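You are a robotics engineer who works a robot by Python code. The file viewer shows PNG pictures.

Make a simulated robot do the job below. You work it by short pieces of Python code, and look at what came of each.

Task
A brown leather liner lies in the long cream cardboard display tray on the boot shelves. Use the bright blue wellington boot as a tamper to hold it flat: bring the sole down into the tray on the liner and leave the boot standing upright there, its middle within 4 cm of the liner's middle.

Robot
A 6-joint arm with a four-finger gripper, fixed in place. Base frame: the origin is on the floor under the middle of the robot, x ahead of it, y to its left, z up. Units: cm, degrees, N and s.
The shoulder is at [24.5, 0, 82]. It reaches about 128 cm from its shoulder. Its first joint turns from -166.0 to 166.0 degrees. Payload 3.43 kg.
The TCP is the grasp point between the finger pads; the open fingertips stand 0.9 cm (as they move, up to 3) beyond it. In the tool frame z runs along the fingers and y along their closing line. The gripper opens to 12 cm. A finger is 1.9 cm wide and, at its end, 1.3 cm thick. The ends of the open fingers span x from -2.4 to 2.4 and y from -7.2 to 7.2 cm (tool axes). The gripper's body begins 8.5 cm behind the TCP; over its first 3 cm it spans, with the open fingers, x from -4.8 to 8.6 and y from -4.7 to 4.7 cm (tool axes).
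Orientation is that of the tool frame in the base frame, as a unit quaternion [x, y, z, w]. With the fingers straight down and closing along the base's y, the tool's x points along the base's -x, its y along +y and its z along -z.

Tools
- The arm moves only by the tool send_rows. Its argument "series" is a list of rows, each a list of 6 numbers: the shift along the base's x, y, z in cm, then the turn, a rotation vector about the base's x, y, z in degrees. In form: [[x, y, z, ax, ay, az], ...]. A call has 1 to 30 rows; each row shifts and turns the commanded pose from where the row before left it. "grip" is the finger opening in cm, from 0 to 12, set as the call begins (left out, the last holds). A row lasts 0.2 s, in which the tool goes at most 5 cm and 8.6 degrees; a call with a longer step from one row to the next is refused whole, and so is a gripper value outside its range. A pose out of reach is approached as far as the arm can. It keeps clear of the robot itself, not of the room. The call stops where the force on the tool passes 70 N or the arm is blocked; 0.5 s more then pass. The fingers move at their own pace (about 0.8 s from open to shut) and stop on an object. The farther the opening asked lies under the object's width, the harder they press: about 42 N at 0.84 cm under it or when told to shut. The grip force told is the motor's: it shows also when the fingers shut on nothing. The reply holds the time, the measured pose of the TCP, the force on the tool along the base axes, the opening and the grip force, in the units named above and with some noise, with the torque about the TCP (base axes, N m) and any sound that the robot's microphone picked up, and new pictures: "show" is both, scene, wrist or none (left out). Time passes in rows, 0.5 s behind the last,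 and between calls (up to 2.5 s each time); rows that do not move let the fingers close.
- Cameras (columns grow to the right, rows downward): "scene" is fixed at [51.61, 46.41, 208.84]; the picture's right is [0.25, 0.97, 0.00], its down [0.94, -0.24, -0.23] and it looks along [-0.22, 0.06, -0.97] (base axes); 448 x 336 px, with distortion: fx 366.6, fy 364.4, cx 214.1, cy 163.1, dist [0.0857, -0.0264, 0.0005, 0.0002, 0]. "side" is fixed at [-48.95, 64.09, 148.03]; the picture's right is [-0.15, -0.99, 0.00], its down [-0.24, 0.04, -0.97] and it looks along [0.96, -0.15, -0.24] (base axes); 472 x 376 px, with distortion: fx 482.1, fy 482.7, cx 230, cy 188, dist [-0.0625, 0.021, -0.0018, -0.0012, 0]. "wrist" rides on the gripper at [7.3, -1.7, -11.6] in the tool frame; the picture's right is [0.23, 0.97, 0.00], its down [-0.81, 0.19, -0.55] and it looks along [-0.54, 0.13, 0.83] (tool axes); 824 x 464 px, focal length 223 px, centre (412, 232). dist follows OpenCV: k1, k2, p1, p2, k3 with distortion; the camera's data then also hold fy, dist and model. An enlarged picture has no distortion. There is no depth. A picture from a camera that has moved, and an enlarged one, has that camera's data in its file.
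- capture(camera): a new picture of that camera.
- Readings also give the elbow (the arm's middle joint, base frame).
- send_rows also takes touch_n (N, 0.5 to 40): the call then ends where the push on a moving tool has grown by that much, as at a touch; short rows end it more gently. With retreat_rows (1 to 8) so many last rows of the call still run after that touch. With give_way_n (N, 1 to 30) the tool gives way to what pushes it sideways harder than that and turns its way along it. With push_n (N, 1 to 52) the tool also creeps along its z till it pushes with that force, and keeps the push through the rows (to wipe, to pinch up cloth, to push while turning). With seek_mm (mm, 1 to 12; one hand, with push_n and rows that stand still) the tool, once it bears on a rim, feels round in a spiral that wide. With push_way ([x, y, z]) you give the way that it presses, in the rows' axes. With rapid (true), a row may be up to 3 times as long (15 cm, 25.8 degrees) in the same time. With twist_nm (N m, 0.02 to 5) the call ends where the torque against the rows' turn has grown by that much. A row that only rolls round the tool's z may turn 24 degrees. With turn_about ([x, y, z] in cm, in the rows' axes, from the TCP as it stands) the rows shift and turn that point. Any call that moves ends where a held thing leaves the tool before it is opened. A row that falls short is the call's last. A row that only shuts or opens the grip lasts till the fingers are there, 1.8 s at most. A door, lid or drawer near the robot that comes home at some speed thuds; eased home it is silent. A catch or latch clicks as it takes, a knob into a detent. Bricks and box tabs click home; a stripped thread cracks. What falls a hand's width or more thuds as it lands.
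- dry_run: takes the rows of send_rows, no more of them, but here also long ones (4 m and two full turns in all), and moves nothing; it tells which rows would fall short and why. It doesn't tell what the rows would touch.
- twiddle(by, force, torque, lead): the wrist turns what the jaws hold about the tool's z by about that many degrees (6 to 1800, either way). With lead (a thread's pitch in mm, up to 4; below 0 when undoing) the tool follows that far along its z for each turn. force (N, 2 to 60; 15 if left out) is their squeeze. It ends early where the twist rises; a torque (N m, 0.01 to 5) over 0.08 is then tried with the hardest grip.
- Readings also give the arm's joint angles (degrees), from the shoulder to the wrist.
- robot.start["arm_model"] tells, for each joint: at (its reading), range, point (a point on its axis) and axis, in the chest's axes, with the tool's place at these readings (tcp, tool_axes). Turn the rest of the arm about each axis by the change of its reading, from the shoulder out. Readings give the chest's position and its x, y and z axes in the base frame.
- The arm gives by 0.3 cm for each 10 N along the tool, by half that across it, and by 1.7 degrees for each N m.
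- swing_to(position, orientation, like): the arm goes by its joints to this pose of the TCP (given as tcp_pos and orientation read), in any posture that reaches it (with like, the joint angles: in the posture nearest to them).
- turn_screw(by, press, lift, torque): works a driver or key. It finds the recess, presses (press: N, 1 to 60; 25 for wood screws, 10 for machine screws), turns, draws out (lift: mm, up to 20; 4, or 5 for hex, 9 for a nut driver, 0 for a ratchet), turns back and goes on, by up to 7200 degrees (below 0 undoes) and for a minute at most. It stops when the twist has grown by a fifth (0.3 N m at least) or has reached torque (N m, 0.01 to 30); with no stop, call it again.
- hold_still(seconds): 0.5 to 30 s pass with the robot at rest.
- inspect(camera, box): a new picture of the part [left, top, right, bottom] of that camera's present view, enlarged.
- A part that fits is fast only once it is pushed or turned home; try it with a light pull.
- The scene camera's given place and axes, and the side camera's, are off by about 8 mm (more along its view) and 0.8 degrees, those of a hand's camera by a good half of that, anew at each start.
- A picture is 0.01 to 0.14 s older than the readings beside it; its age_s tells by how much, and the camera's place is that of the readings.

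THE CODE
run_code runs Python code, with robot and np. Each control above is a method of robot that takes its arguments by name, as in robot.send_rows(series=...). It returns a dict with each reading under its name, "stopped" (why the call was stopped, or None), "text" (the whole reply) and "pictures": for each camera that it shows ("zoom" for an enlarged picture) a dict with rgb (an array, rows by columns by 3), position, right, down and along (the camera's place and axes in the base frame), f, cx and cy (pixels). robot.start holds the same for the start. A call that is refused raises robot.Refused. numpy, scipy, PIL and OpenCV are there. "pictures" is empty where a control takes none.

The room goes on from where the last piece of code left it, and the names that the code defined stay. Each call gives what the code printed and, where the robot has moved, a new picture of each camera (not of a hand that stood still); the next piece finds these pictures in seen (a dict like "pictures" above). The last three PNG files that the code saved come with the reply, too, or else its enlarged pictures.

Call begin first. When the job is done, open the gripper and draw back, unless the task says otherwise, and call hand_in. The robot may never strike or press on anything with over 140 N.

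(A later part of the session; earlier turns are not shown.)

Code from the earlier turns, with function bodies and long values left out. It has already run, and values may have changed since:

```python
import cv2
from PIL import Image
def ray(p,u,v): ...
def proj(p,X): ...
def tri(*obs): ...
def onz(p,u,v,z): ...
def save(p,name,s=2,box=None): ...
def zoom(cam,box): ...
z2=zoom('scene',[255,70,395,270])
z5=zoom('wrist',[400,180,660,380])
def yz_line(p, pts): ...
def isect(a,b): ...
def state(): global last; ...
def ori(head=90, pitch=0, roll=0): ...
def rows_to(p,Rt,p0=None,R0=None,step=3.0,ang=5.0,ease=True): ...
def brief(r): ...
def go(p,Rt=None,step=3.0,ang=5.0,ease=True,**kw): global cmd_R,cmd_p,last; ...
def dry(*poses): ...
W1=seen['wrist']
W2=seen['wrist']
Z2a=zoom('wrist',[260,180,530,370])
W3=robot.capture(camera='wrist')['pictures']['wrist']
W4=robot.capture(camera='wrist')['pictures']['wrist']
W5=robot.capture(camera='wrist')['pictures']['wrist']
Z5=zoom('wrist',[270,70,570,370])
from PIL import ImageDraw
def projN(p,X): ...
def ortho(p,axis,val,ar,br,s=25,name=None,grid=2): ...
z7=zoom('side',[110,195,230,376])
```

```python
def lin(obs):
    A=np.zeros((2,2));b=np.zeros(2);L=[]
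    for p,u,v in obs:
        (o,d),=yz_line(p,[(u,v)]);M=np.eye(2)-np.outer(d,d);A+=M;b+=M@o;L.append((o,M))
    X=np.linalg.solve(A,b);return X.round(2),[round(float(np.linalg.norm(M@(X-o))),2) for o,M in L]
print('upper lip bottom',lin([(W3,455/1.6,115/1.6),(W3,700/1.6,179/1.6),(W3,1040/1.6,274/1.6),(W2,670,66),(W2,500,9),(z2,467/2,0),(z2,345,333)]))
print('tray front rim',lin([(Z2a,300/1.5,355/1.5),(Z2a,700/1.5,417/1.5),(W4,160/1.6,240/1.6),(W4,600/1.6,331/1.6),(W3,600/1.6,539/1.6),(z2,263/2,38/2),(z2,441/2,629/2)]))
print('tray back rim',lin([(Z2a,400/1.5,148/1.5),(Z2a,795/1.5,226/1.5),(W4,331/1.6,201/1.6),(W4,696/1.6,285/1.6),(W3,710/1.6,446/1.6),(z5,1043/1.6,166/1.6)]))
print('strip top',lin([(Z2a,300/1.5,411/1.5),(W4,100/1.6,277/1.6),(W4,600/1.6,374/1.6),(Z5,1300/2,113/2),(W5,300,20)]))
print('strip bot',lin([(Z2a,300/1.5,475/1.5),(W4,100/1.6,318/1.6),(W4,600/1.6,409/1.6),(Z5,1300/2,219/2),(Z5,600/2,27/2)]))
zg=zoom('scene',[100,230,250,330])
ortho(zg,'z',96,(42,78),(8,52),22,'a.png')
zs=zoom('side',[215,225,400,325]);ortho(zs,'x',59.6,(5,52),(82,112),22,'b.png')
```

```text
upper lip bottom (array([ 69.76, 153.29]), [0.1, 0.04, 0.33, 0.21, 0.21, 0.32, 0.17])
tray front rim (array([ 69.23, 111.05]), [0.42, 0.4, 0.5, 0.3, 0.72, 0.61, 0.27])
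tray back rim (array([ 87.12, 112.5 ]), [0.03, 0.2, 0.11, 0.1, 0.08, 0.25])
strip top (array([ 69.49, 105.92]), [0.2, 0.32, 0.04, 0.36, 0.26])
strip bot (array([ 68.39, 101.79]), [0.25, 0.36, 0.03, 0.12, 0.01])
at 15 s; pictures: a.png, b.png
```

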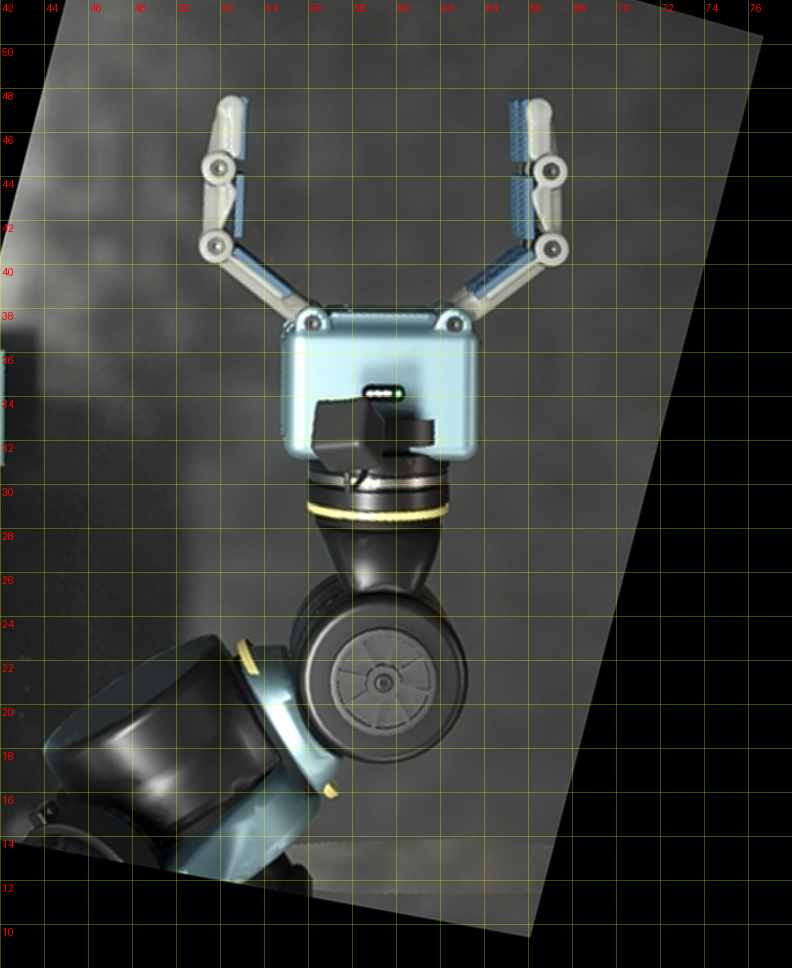

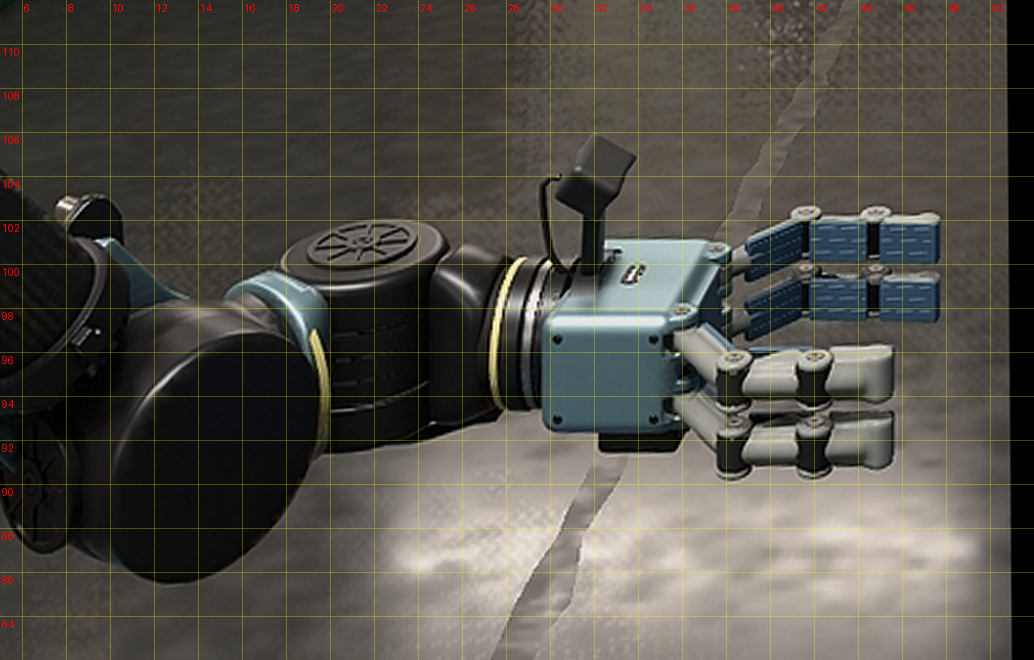

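```python
dry(([56,46,98],ori(50)),([49,48,98],ori(10)),([49,59.8,96],ori(10)),([62,62,96],ori(10)),([62,54,98],ori(10)),([62,54,135],ori(10)),([41,56,135],ori(10)),([41,78.5,135],ori(10)),([41,78.5,127],ori(10)),([26,76,127],ori(10)),([26,52,130],ori(10)))
go([56,46,98],ori(50),ang=4)
go([49,48,98],ori(10),ang=4)
```

```text
every row is in reach
stop None tcp [55.69, 45.87, 98.01] q [0.643, 0.298, 0.64, -0.297] F [0.8, -0.3, 0.3] T [0.01, 0.02, -0.03] w 11.95 0.1 J [-62.6, -11.0, 0.0, 136.8, 89.4, -12.8, 90.1] elbow [19.85, -8.3, 130.95] sound None
stop None tcp [48.68, 47.77, 98.0] q [0.706, 0.061, 0.703, -0.061] F [0.2, 0.3, 0.0] T [-0.01, 0.02, -0.03] w 11.95 0.0 J [-91.5, 5.1, 0.0, 138.6, 89.5, -81.5, 90.0] elbow [24.27, 4.46, 131.7] sound None
at 21 s; pictures: scene, wrist, side
```

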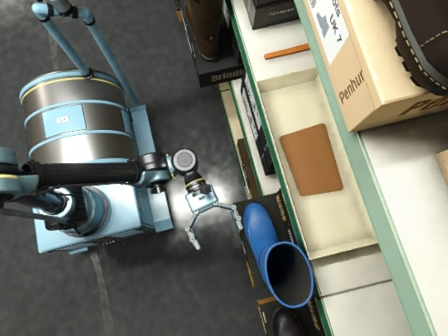

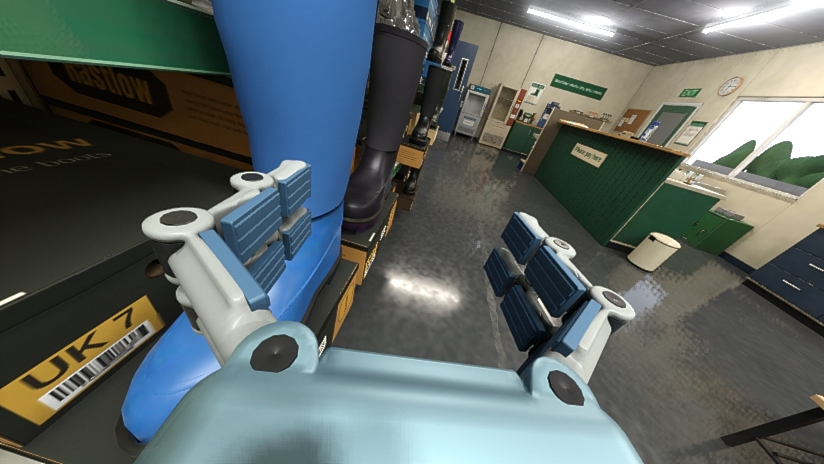

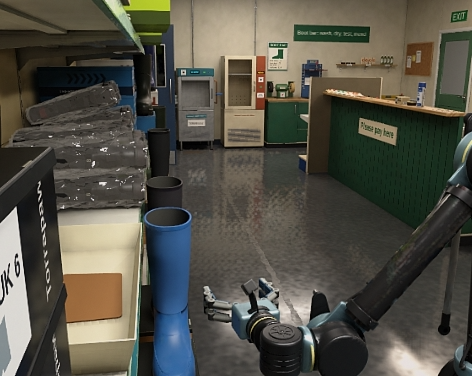

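```python
W6=seen['wrist']
print('brindleshaw top front right',tri((Z5,175/2,218/2),(z2,300/2,300/2)), tri((Z5,175/2,218/2),(W1,362,196)))
print('brindleshaw top left',tri((W4,115/1.6,388/1.6),(W3,243/1.6,556/1.6),(W2,135,305)))
print('rastlow left front top',tri((Z2a,421/1.5,583/1.5),(W4,508/1.6,460/1.6),(Z5,360/2,287/2)))
print('Torrapaw front right bottom',tri((W3,190/1.6,472/1.6),(W4,20/1.6,236/1.6),(W2,102,243)))
go([49,56,96.5],ori(10),step=2)
```

```text
brindleshaw top front right (array([28. , 71.3, 88.7]), [0.69, 0.69]) (array([32.1, 63.4, 90.8]), [2.38, 2.38])
brindleshaw top left (array([-9.8, 71.8, 88.8]), [0.26, 0.37, 0.61])
rastlow left front top (array([37.6, 71.1, 87.2]), [0.4, 0.28, 0.14])
Torrapaw front right bottom (array([ -9.7,  72.9, 106.9]), [0.07, 0.22, 0.15])
stop None tcp [48.61, 55.79, 96.61] q [0.705, 0.061, 0.704, -0.061] F [-0.6, -0.3, -0.5] T [0.01, -0.01, -0.01] w 11.95 0.2 J [-91.2, 14.6, 0.0, 138.7, 89.5, -81.3, 90.0] elbow [24.27, 12.63, 130.26] sound None
at 23 s; pictures: scene, wrist, side
```

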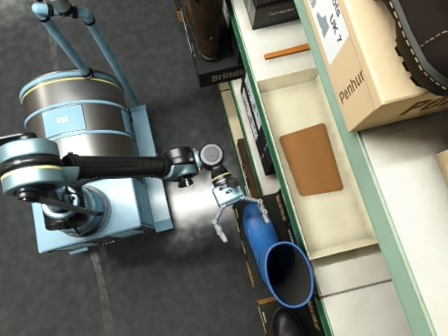

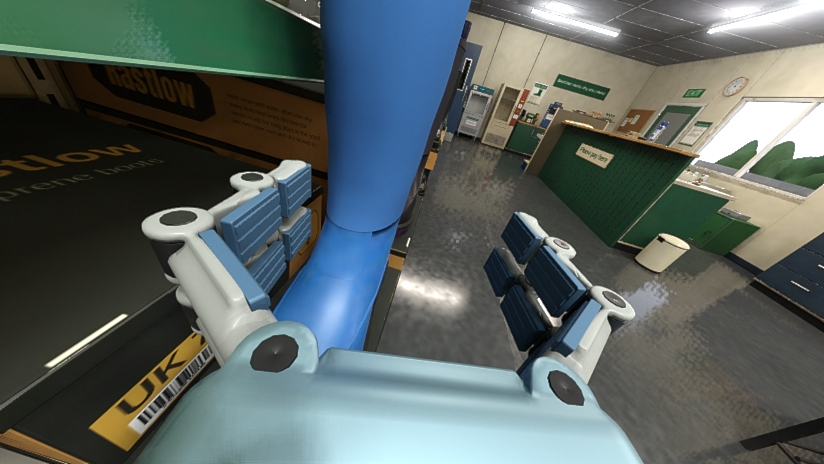

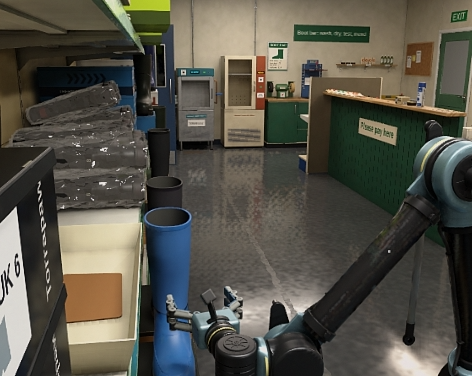

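```python
go([50,61.6,96],ori(3),step=1.5,ang=2)
W7=robot.capture(camera='wrist')['pictures']['wrist']
ortho(W7,'x',60.5,(48,76),(82,112),25,'a.png')
zs=zoom('side',[110,250,270,376]);save(zs,'b.png',2)
zg=zoom('scene',[200,150,340,320]);ortho(zg,'z',97,(30,76),(50,76),22,'c.png')
```

```text
stop None tcp [49.68, 61.48, 96.16] q [0.708, 0.018, 0.706, -0.017] F [-0.4, -0.1, -0.4] T [0.01, 0.02, 0.02] w 11.95 0.1 J [-90.4, 22.7, 0.0, 135.4, 89.4, -87.5, 90.0] elbow [24.32, 19.34, 127.74] sound None
at 25 s; pictures: scene, wrist, side, a.png, b.png, c.png
```

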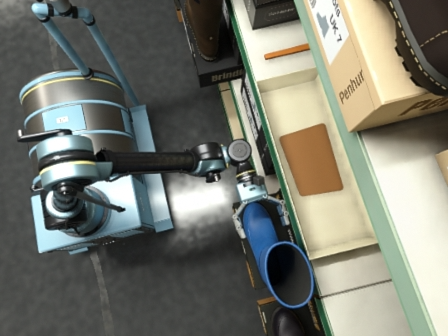

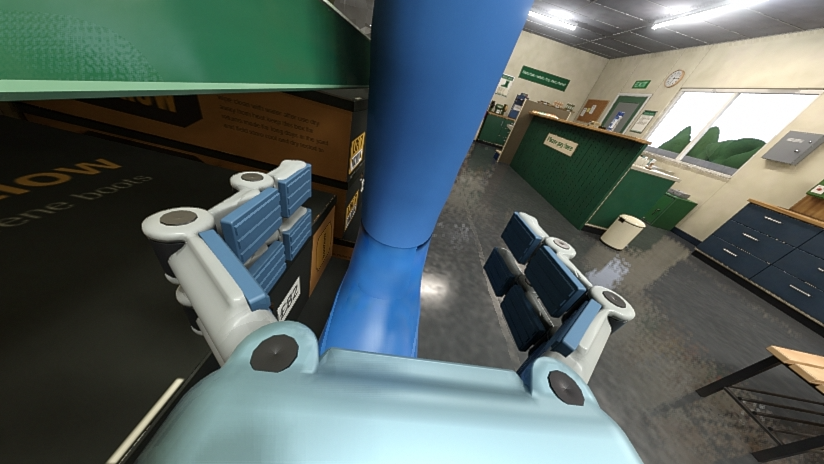

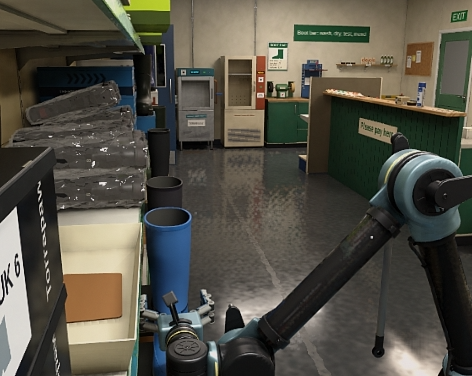

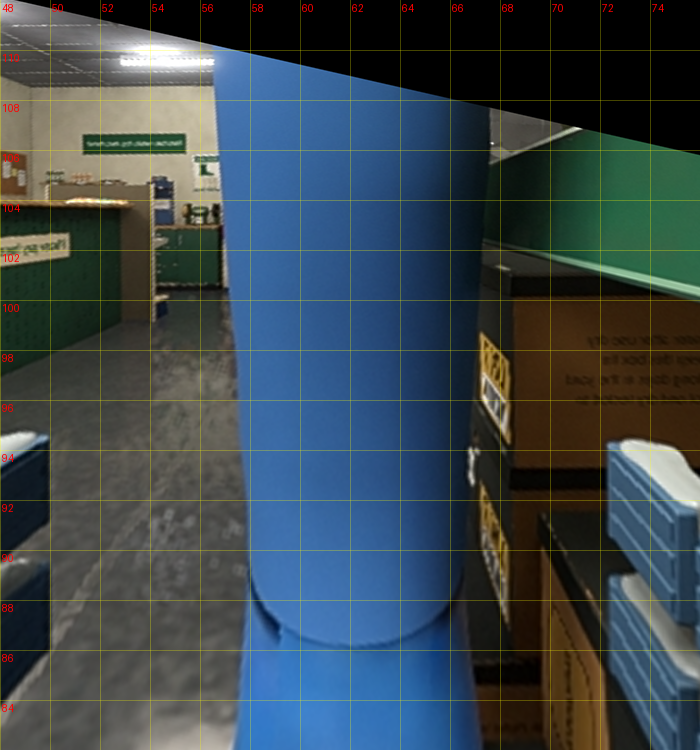

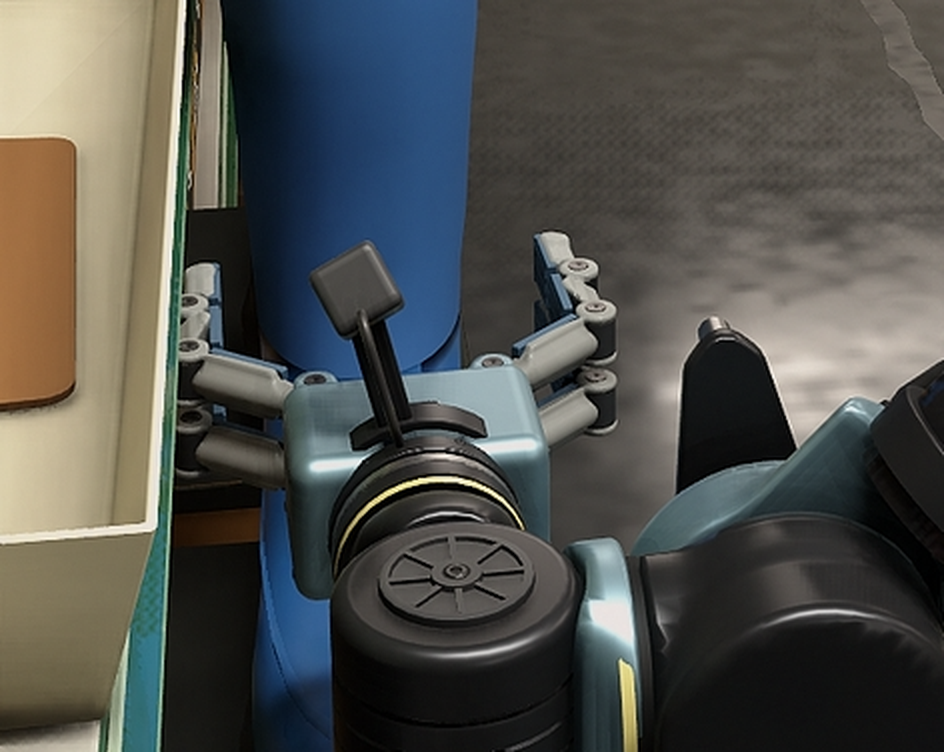

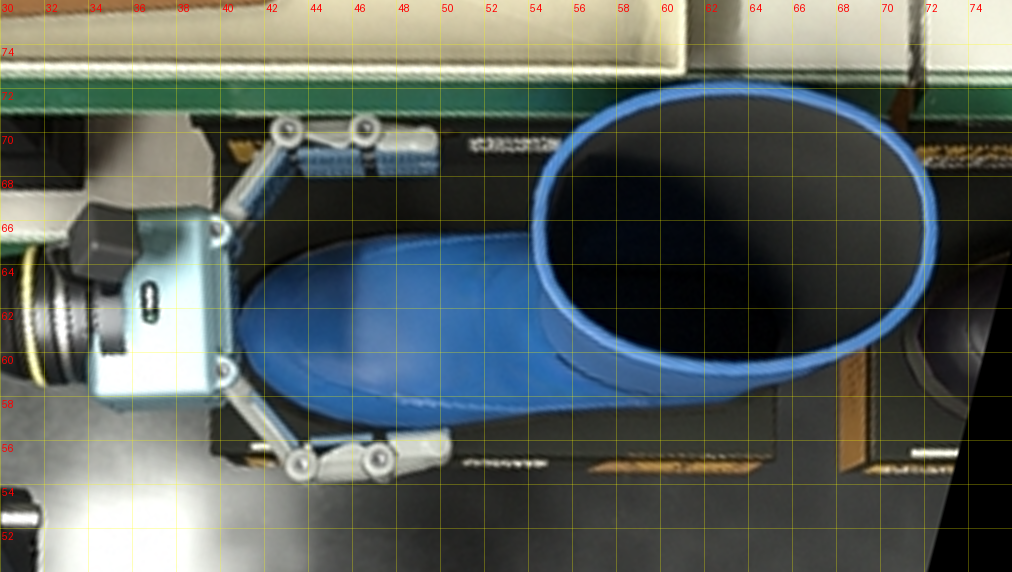

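```python
go([61.5,62.05,95.8],ori(3),step=1.0,touch_n=4)
W8=robot.capture(camera='wrist')['pictures']['wrist']
zs=zoom('side',[110,240,270,366]);save(zs,'b.png',2)
zg=zoom('scene',[210,170,340,320]);ortho(zg,'z',97,(40,76),(50,76),22,'c.png')
```

```text
stop None tcp [61.14, 61.87, 95.67] q [0.708, 0.019, 0.705, -0.018] F [0.8, 1.0, 0.0] T [-0.02, -0.03, -0.02] w 11.95 0.0 J [-79.6, 24.0, 0.0, 134.7, 89.4, -76.8, 90.1] elbow [28.11, 19.98, 127.37] sound None
at 30 s; pictures: scene, wrist, side, b.png, c.png
```

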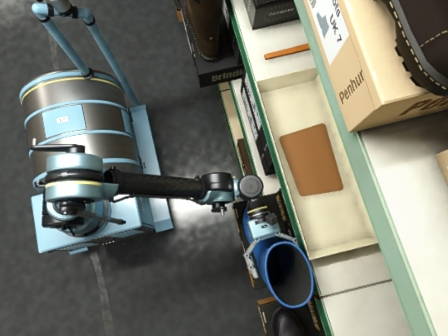

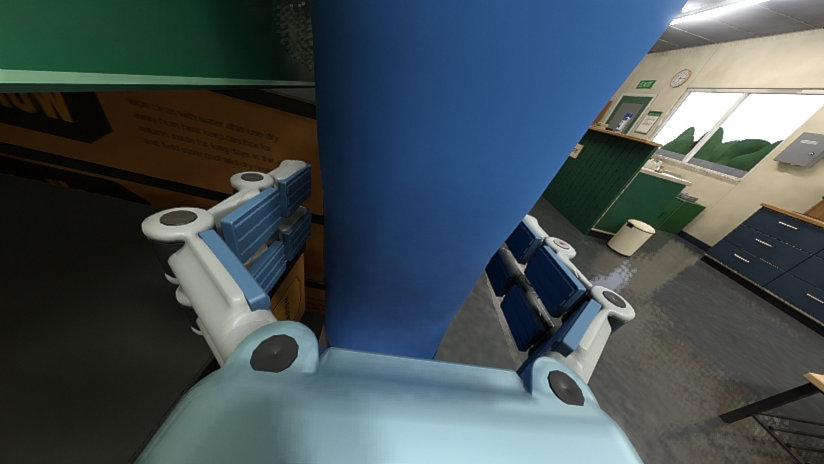

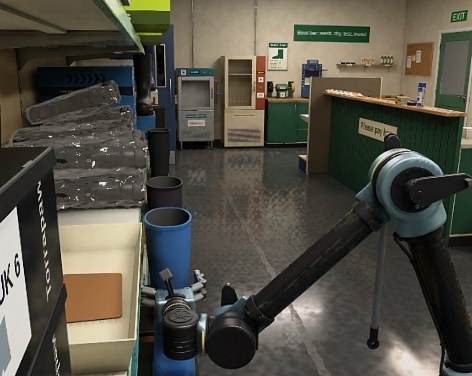

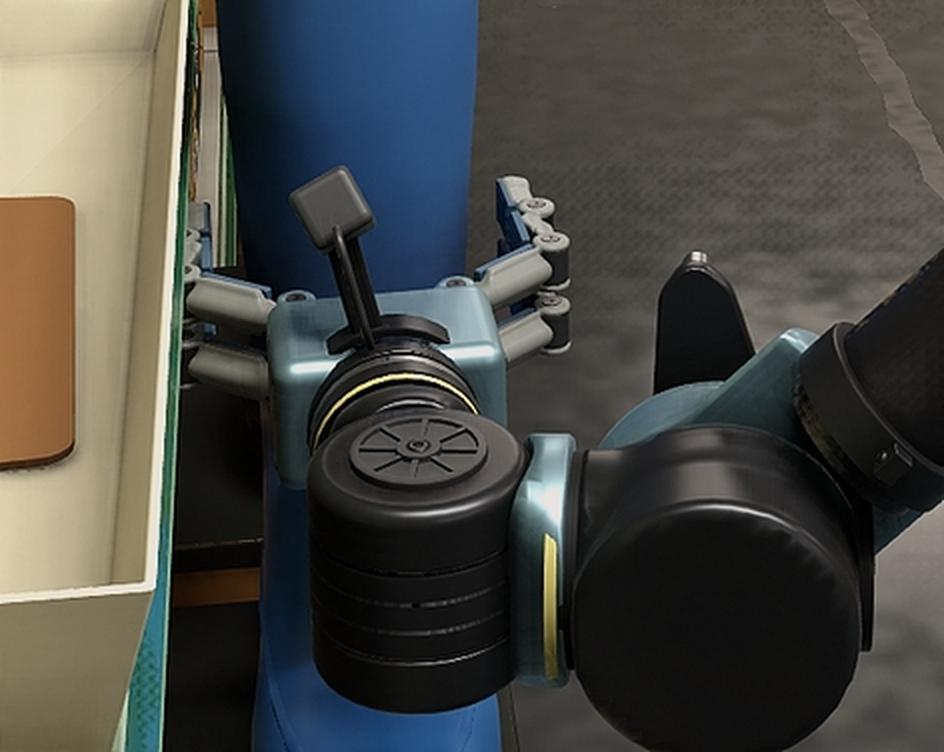

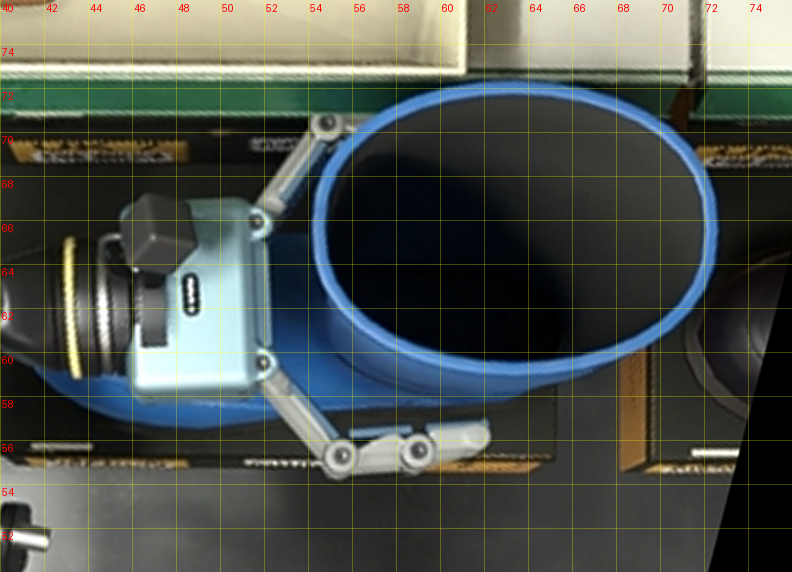

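```python
Z=[[0]*6]
for g in (10.2,9.4,8.9):
    last=robot.send_rows(series=Z*3,grip=g);brief(last)
last=robot.send_rows(series=Z*4,grip=0);brief(last)
zs=zoom('side',[110,190,270,366]);save(zs,'b.png',2)
zg=zoom('scene',[210,170,340,320]);ortho(zg,'z',97,(40,76),(50,76),22,'c.png')
```

```text
stop None tcp [61.16, 61.9, 95.68] q [0.708, 0.018, 0.706, -0.018] F [1.0, 0.0, -1.0] T [-0.04, 0.02, 0.01] w 10.19 0.1 J [-79.6, 24.0, 0.0, 134.7, 89.5, -76.7, 90.1] elbow [28.55, 19.81, 127.54] sound None
stop None tcp [61.12, 61.97, 95.72] q [0.709, 0.018, 0.705, -0.018] F [0.5, -0.2, -0.5] T [0.02, -0.02, -0.01] w 9.36 0.1 J [-79.6, 24.1, 0.0, 134.7, 89.5, -76.7, 90.1] elbow [28.55, 19.81, 127.54] sound None
stop None tcp [61.12, 61.92, 95.72] q [0.709, 0.017, 0.705, -0.016] F [-0.4, -0.7, -1.2] T [-0.23, -0.11, 0.1] w 9.31 17.5 J [-79.6, 24.1, 0.0, 134.7, 89.6, -76.9, 90.0] elbow [28.55, 19.81, 127.54] sound None
stop None tcp [61.09, 61.96, 95.79] q [0.709, 0.018, 0.705, -0.017] F [-1.6, -0.4, 0.0] T [-0.05, 0.03, 0.18] w 9.31 41.0 J [-79.6, 24.1, 0.0, 134.7, 89.6, -76.8, 90.0] elbow [28.55, 19.81, 127.54] sound None
at 34 s; pictures: scene, wrist, side, b.png, c.png
```

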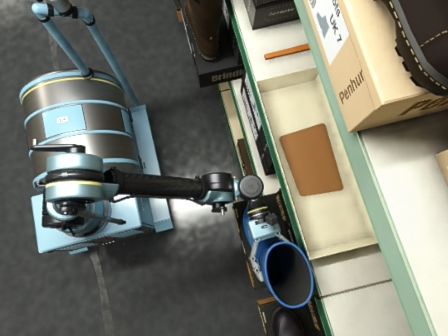

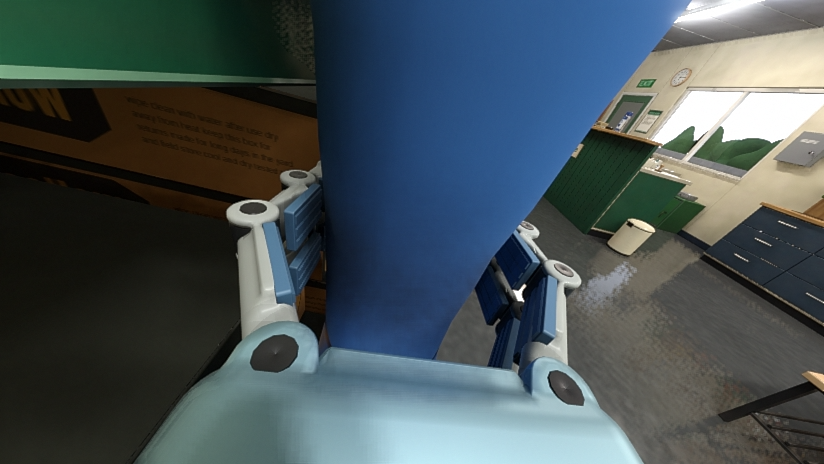

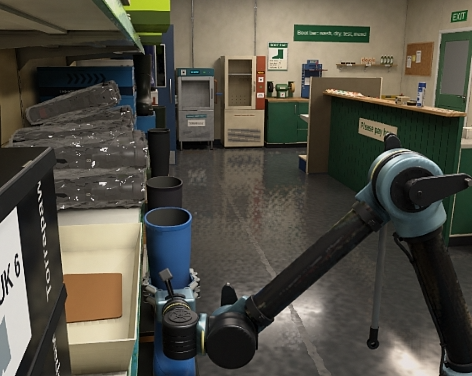

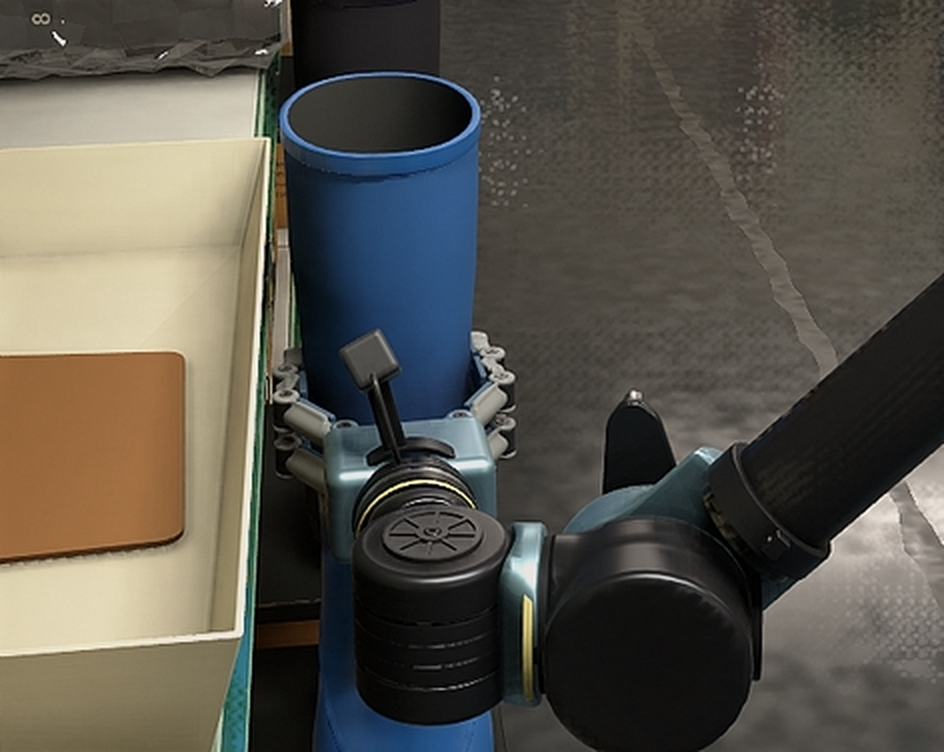

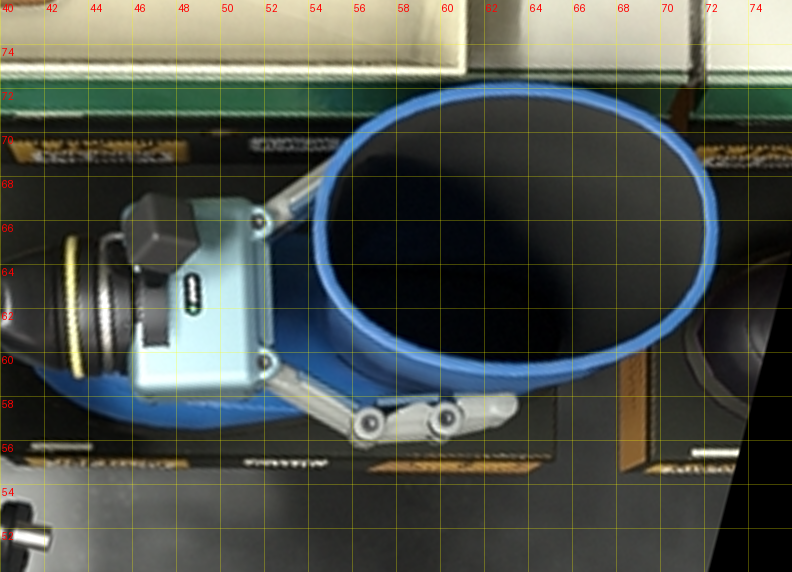

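```python
G0=dict(last);Wg=seen['wrist']
go([61.5,61.8,97.6],step=0.4)
r=robot.hold_still(seconds=1.0);brief(r)
zs=zoom('side',[110,190,270,366]);save(zs,'b.png',2)
zg=zoom('scene',[210,170,340,320]);ortho(zg,'z',97,(40,76),(50,76),22,'c.png')
```

```text
stop None tcp [61.13, 61.77, 97.65] q [0.708, 0.017, 0.706, -0.018] F [-0.7, 0.2, -10.4] T [-0.06, -0.34, 0.0] w 9.31 40.0 J [-79.7, 22.3, 0.0, 132.5, 89.5, -76.9, 90.2] elbow [27.81, 18.64, 128.27] sound None
stop None tcp [61.15, 61.77, 97.64] q [0.708, 0.017, 0.706, -0.018] F [0.0, 0.3, -10.2] T [-0.06, -0.4, -0.03] w 9.31 39.9 J [-79.7, 22.3, 0.0, 132.5, 89.5, -76.9, 90.2] elbow [27.81, 18.64, 128.27] sound None
at 37 s; pictures: scene, wrist, side, b.png, c.png
```

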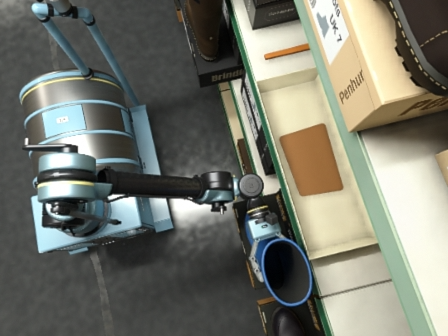

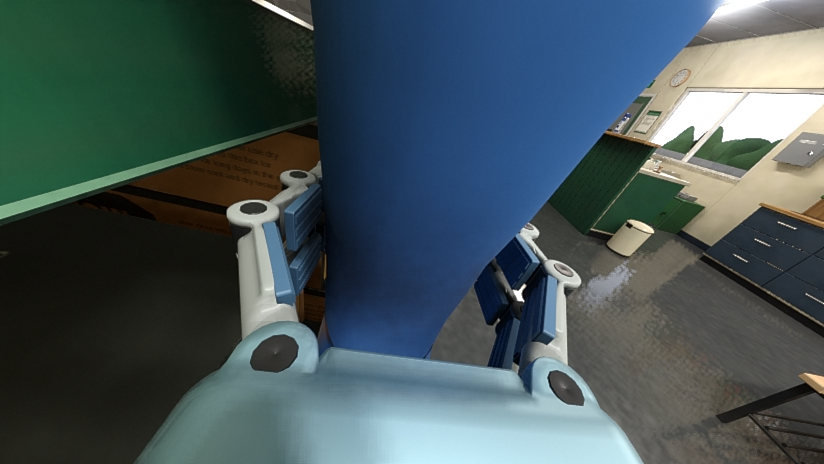

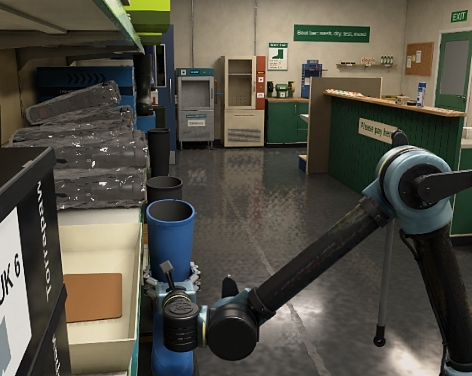

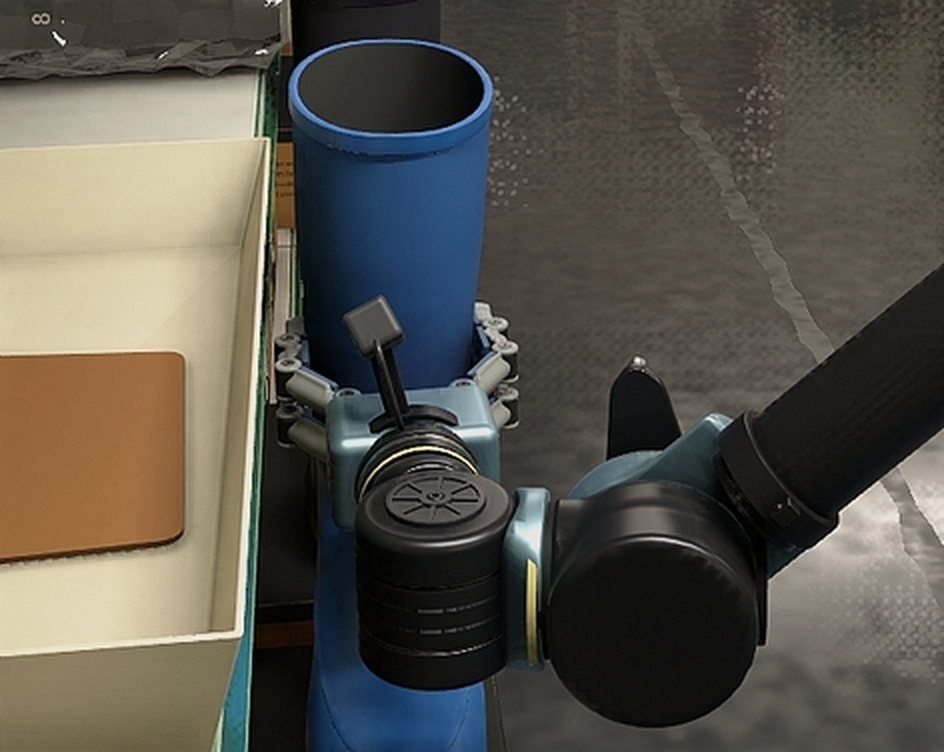

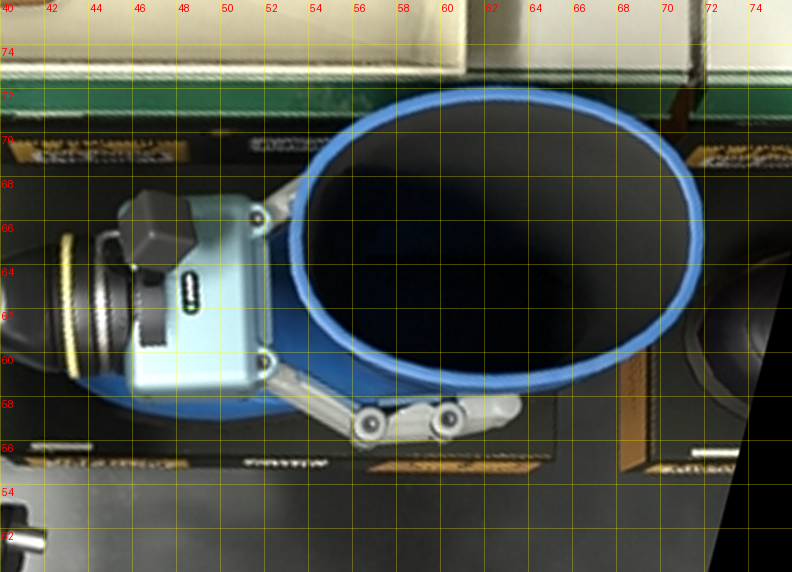

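```python
def bluemask(rgb):
    h=cv2.cvtColor(np.ascontiguousarray(rgb),cv2.COLOR_RGB2HSV)
    return (h[...,0]>100)&(h[...,0]<120)&(h[...,1]>120)&(h[...,2]>50)
def edge(p):
    m=bluemask(p['rgb']);out=[]
    for v in (30,80,130,180,300,340):
        row=m[v];u=420
        while u<800 and (row[u:u+4].any()):u+=1
        out.append(u)
    return out
print(edge(Wg),edge(seen['wrist']))
go([61.5,60.3,97.9],step=0.4)
print(edge(robot.capture(camera='wrist')['pictures']['wrist']))
go([61.5,60.0,99.5],step=0.4)
print(edge(robot.capture(camera='wrist')['pictures']['wrist']))
r=robot.hold_still(seconds=2.0);brief(r)
print(edge(robot.capture(camera='wrist')['pictures']['wrist']))
zg=zoom('scene',[200,170,330,320]);ortho(zg,'z',97,(36,76),(50,76),22,'c.png')
```

```text
[667, 627, 590, 554, 465, 442] [699, 652, 605, 565, 460, 435]
stop None tcp [61.15, 60.17, 97.88] q [0.708, 0.016, 0.706, -0.017] F [-0.3, -0.7, -10.2] T [-0.06, -0.34, 0.02] w 9.31 40.1 J [-79.4, 20.7, 0.0, 132.9, 89.5, -76.6, 90.2] elbow [27.65, 17.31, 128.49] sound None
[700, 653, 606, 565, 460, 434]
stop None tcp [61.12, 59.91, 99.49] q [0.708, 0.017, 0.705, -0.018] F [0.7, 0.4, -10.0] T [-0.04, -0.36, -0.01] w 9.31 40.0 J [-79.3, 19.2, 0.0, 131.0, 89.5, -76.5, 90.2] elbow [27.54, 15.97, 129.17] sound None
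[701, 654, 607, 566, 460, 434]
stop None tcp [61.12, 59.92, 99.48] q [0.709, 0.016, 0.705, -0.018] F [-0.6, -0.1, -9.2] T [-0.06, -0.39, 0.0] w 9.31 40.2 J [-79.3, 19.2, 0.0, 131.0, 89.5, -76.5, 90.2] elbow [27.54, 15.97, 129.17] sound None
[703, 655, 608, 566, 460, 434]
at 42 s; pictures: scene, wrist, side, c.png
```

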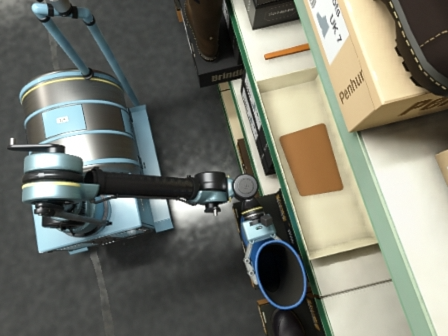

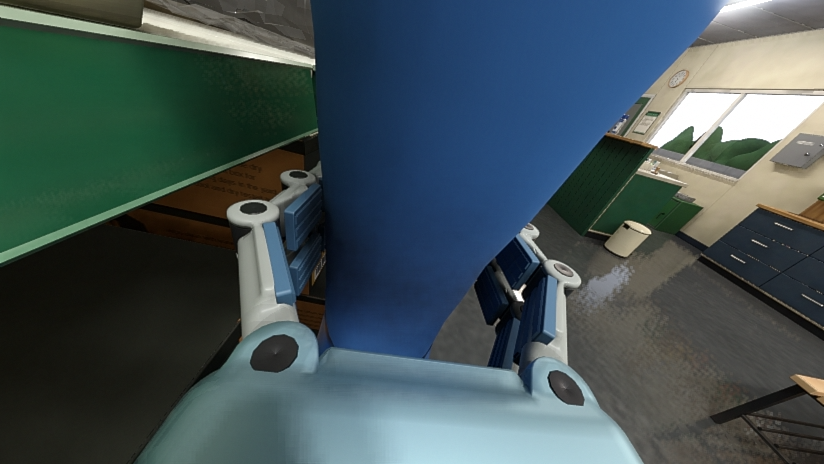

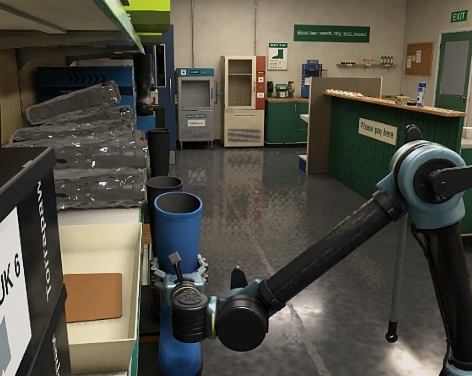

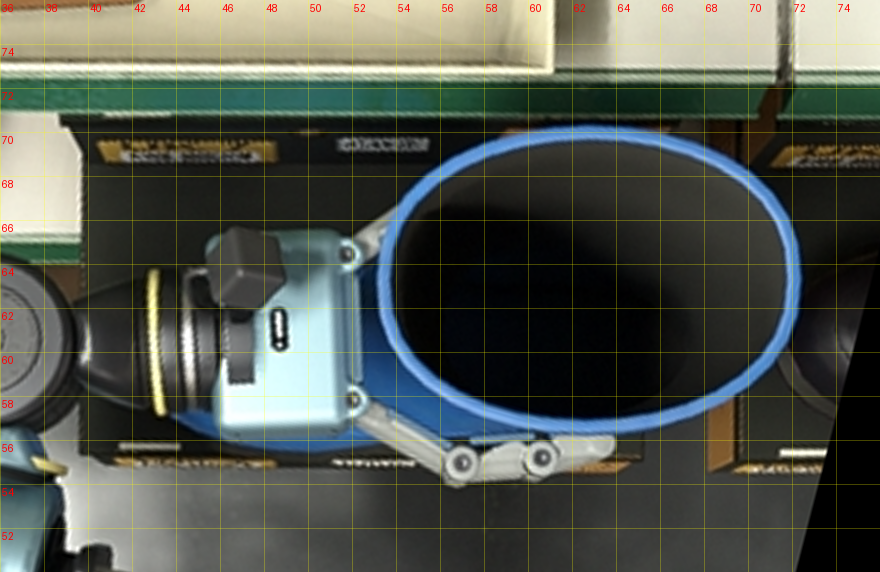

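```python
go([60.2,60.6,98.2],step=0.6)
go([60.2,61.5,97.4],step=0.4)
go([60.3,61.5,96.8],step=0.2)
go([60.9,61.8,96.3],step=0.25)
print(edge(robot.capture(camera='wrist')['pictures']['wrist']))
```

```text
stop None tcp [59.81, 60.41, 98.25] q [0.708, 0.016, 0.705, -0.018] F [-0.5, -0.8, -10.1] T [-0.01, -0.34, 0.01] w 9.31 40.2 J [-80.7, 20.6, 0.0, 132.4, 89.5, -77.9, 90.2] elbow [27.27, 17.22, 128.34] sound None
stop None tcp [59.96, 61.3, 97.42] q [0.709, 0.017, 0.705, -0.018] F [-0.1, 0.2, -9.6] T [-0.03, -0.37, 0.01] w 9.31 39.6 J [-80.8, 22.1, 0.0, 133.1, 89.5, -78.0, 90.2] elbow [27.42, 18.8, 128.32] sound None
stop None tcp [59.93, 61.52, 96.94] q [0.71, 0.017, 0.704, -0.017] F [2.0, 0.6, -6.1] T [-0.12, -0.25, 0.02] w 9.31 40.3 J [-80.7, 22.5, 0.0, 133.6, 89.7, -77.9, 90.1] elbow [27.33, 18.78, 128.0] sound None
stop None tcp [60.69, 61.66, 96.35] q [0.716, 0.019, 0.697, -0.016] F [1.4, 0.5, -2.0] T [-0.25, 0.31, -0.03] w 9.31 40.1 J [-80.1, 22.9, 0.0, 133.5, 90.7, -77.2, 89.6] elbow [27.78, 18.89, 127.73] sound None
[697, 651, 606, 564, 461, 435]
at 48 s; pictures: scene, wrist, side
```

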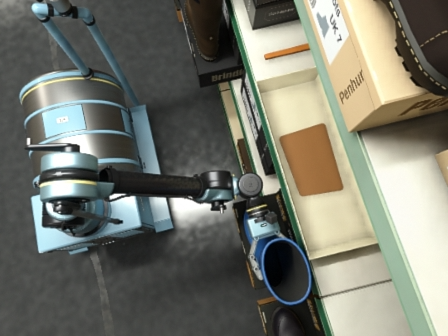

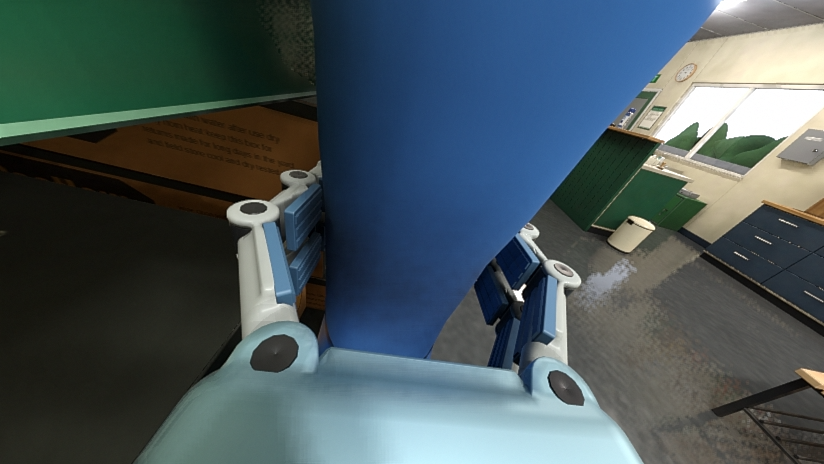

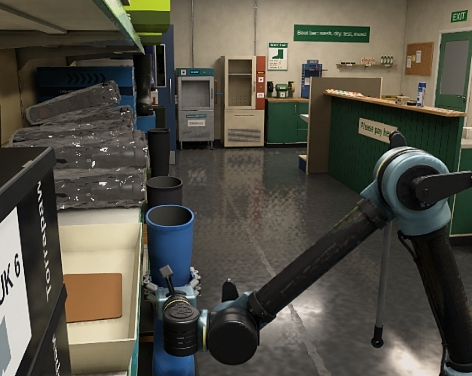

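```python
go([61.4,61.95,95.9],step=0.2)
print(edge(robot.capture(camera='wrist')['pictures']['wrist']))
for g in (8.9,9.6,10.5,12):
    last=robot.send_rows(series=Z*3,grip=g);brief(last)
zg=zoom('scene',[200,170,330,320]);ortho(zg,'z',97,(36,76),(50,76),22,'c.png')
```

```text
stop None tcp [61.15, 61.9, 96.13] q [0.716, 0.017, 0.698, -0.016] F [3.1, 0.9, 0.7] T [-0.27, 0.37, -0.03] w 9.31 40.3 J [-79.7, 23.4, 0.0, 133.7, 90.7, -76.9, 89.7] elbow [27.9, 19.89, 127.56] sound None
[686, 642, 600, 561, 462, 438]
stop None tcp [61.16, 61.92, 96.18] q [0.719, 0.019, 0.695, -0.015] F [0.6, -0.5, -6.8] T [-0.19, -0.19, 0.08] w 9.31 17.5 J [-79.6, 23.2, 0.0, 133.4, 91.2, -76.8, 89.4] elbow [28.06, 18.94, 127.75] sound None
stop None tcp [61.11, 61.95, 96.16] q [0.715, 0.018, 0.699, -0.019] F [-1.3, 2.1, 2.4] T [0.01, -0.01, 0.02] w 9.61 1.2 J [-79.7, 23.3, 0.0, 133.8, 90.6, -76.7, 89.9] elbow [27.93, 19.02, 127.6] sound None
stop None tcp [61.16, 61.87, 96.08] q [0.715, 0.018, 0.699, -0.019] F [-0.1, -0.5, -0.5] T [0.0, 0.0, 0.01] w 10.53 0.0 J [-79.7, 23.4, 0.0, 133.8, 90.6, -76.7, 89.9] elbow [28.3, 19.23, 127.81] sound None
stop None tcp [61.18, 61.92, 96.07] q [0.716, 0.018, 0.698, -0.018] F [-0.1, -1.0, 0.5] T [0.02, 0.0, 0.02] w 12.02 0.0 J [-79.6, 23.3, 0.0, 133.8, 90.7, -76.7, 89.9] elbow [27.97, 19.35, 127.51] sound None
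at 54 s; pictures: scene, wrist, side, c.png
```

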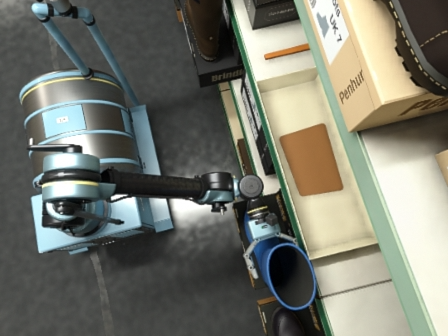

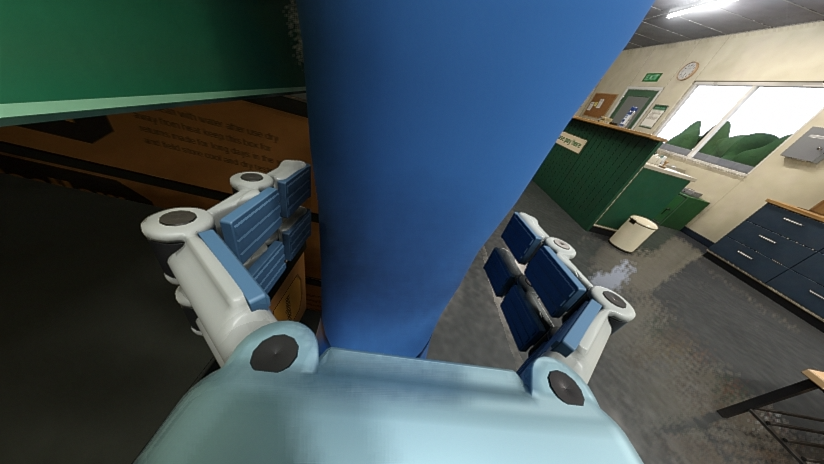

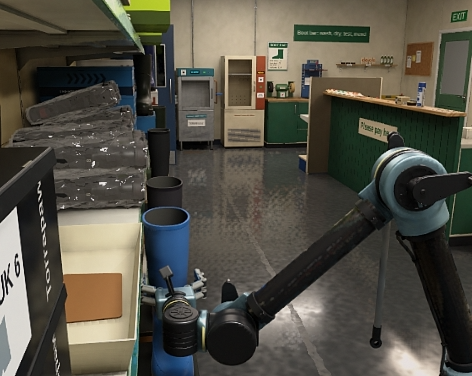

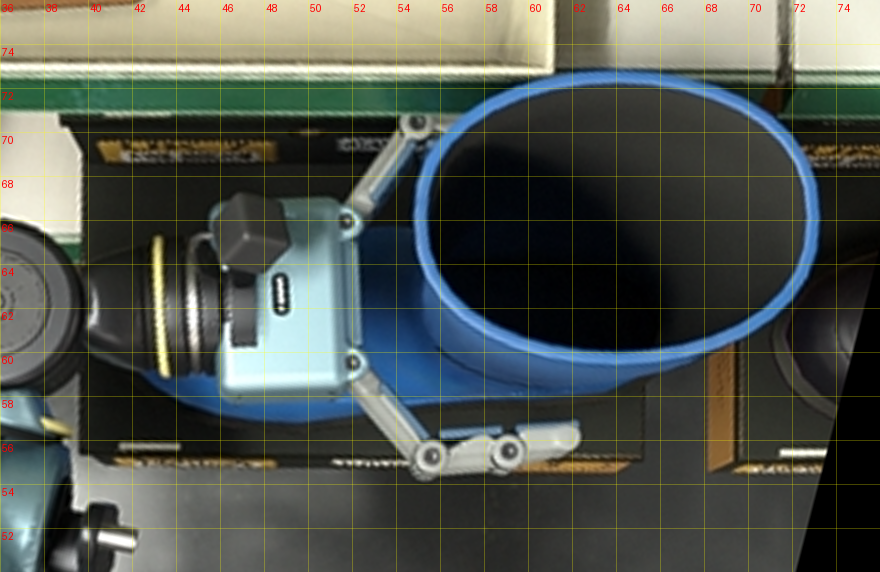

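```python
go([61.3,62.4,92.8],ori(3,15),step=1,ang=2)
go([62.6,62.45,92.8],step=0.3,touch_n=2)
zg=zoom('scene',[200,170,330,320]);ortho(zg,'z',97,(36,76),(50,76),22,'c.png')
zs=zoom('side',[110,190,270,366]);save(zs,'b.png',2)
```

```text
stop None tcp [61.11, 62.39, 92.75] q [0.795, 0.019, 0.606, -0.015] F [-0.1, 0.4, 0.1] T [-0.01, 0.02, 0.04] w 12.02 0.0 J [-79.1, 22.0, 0.0, 130.2, 105.0, -76.8, 86.5] elbow [27.96, 18.37, 128.23] sound None
stop None tcp [62.26, 62.39, 92.72] q [0.794, 0.019, 0.607, -0.015] F [0.7, 0.2, 0.7] T [-0.02, 0.02, -0.03] w 12.02 0.1 J [-78.0, 22.1, 0.0, 130.0, 105.1, -75.7, 86.2] elbow [28.51, 18.71, 127.83] sound None
at 57 s; pictures: scene, wrist, side, c.png, b.png
```

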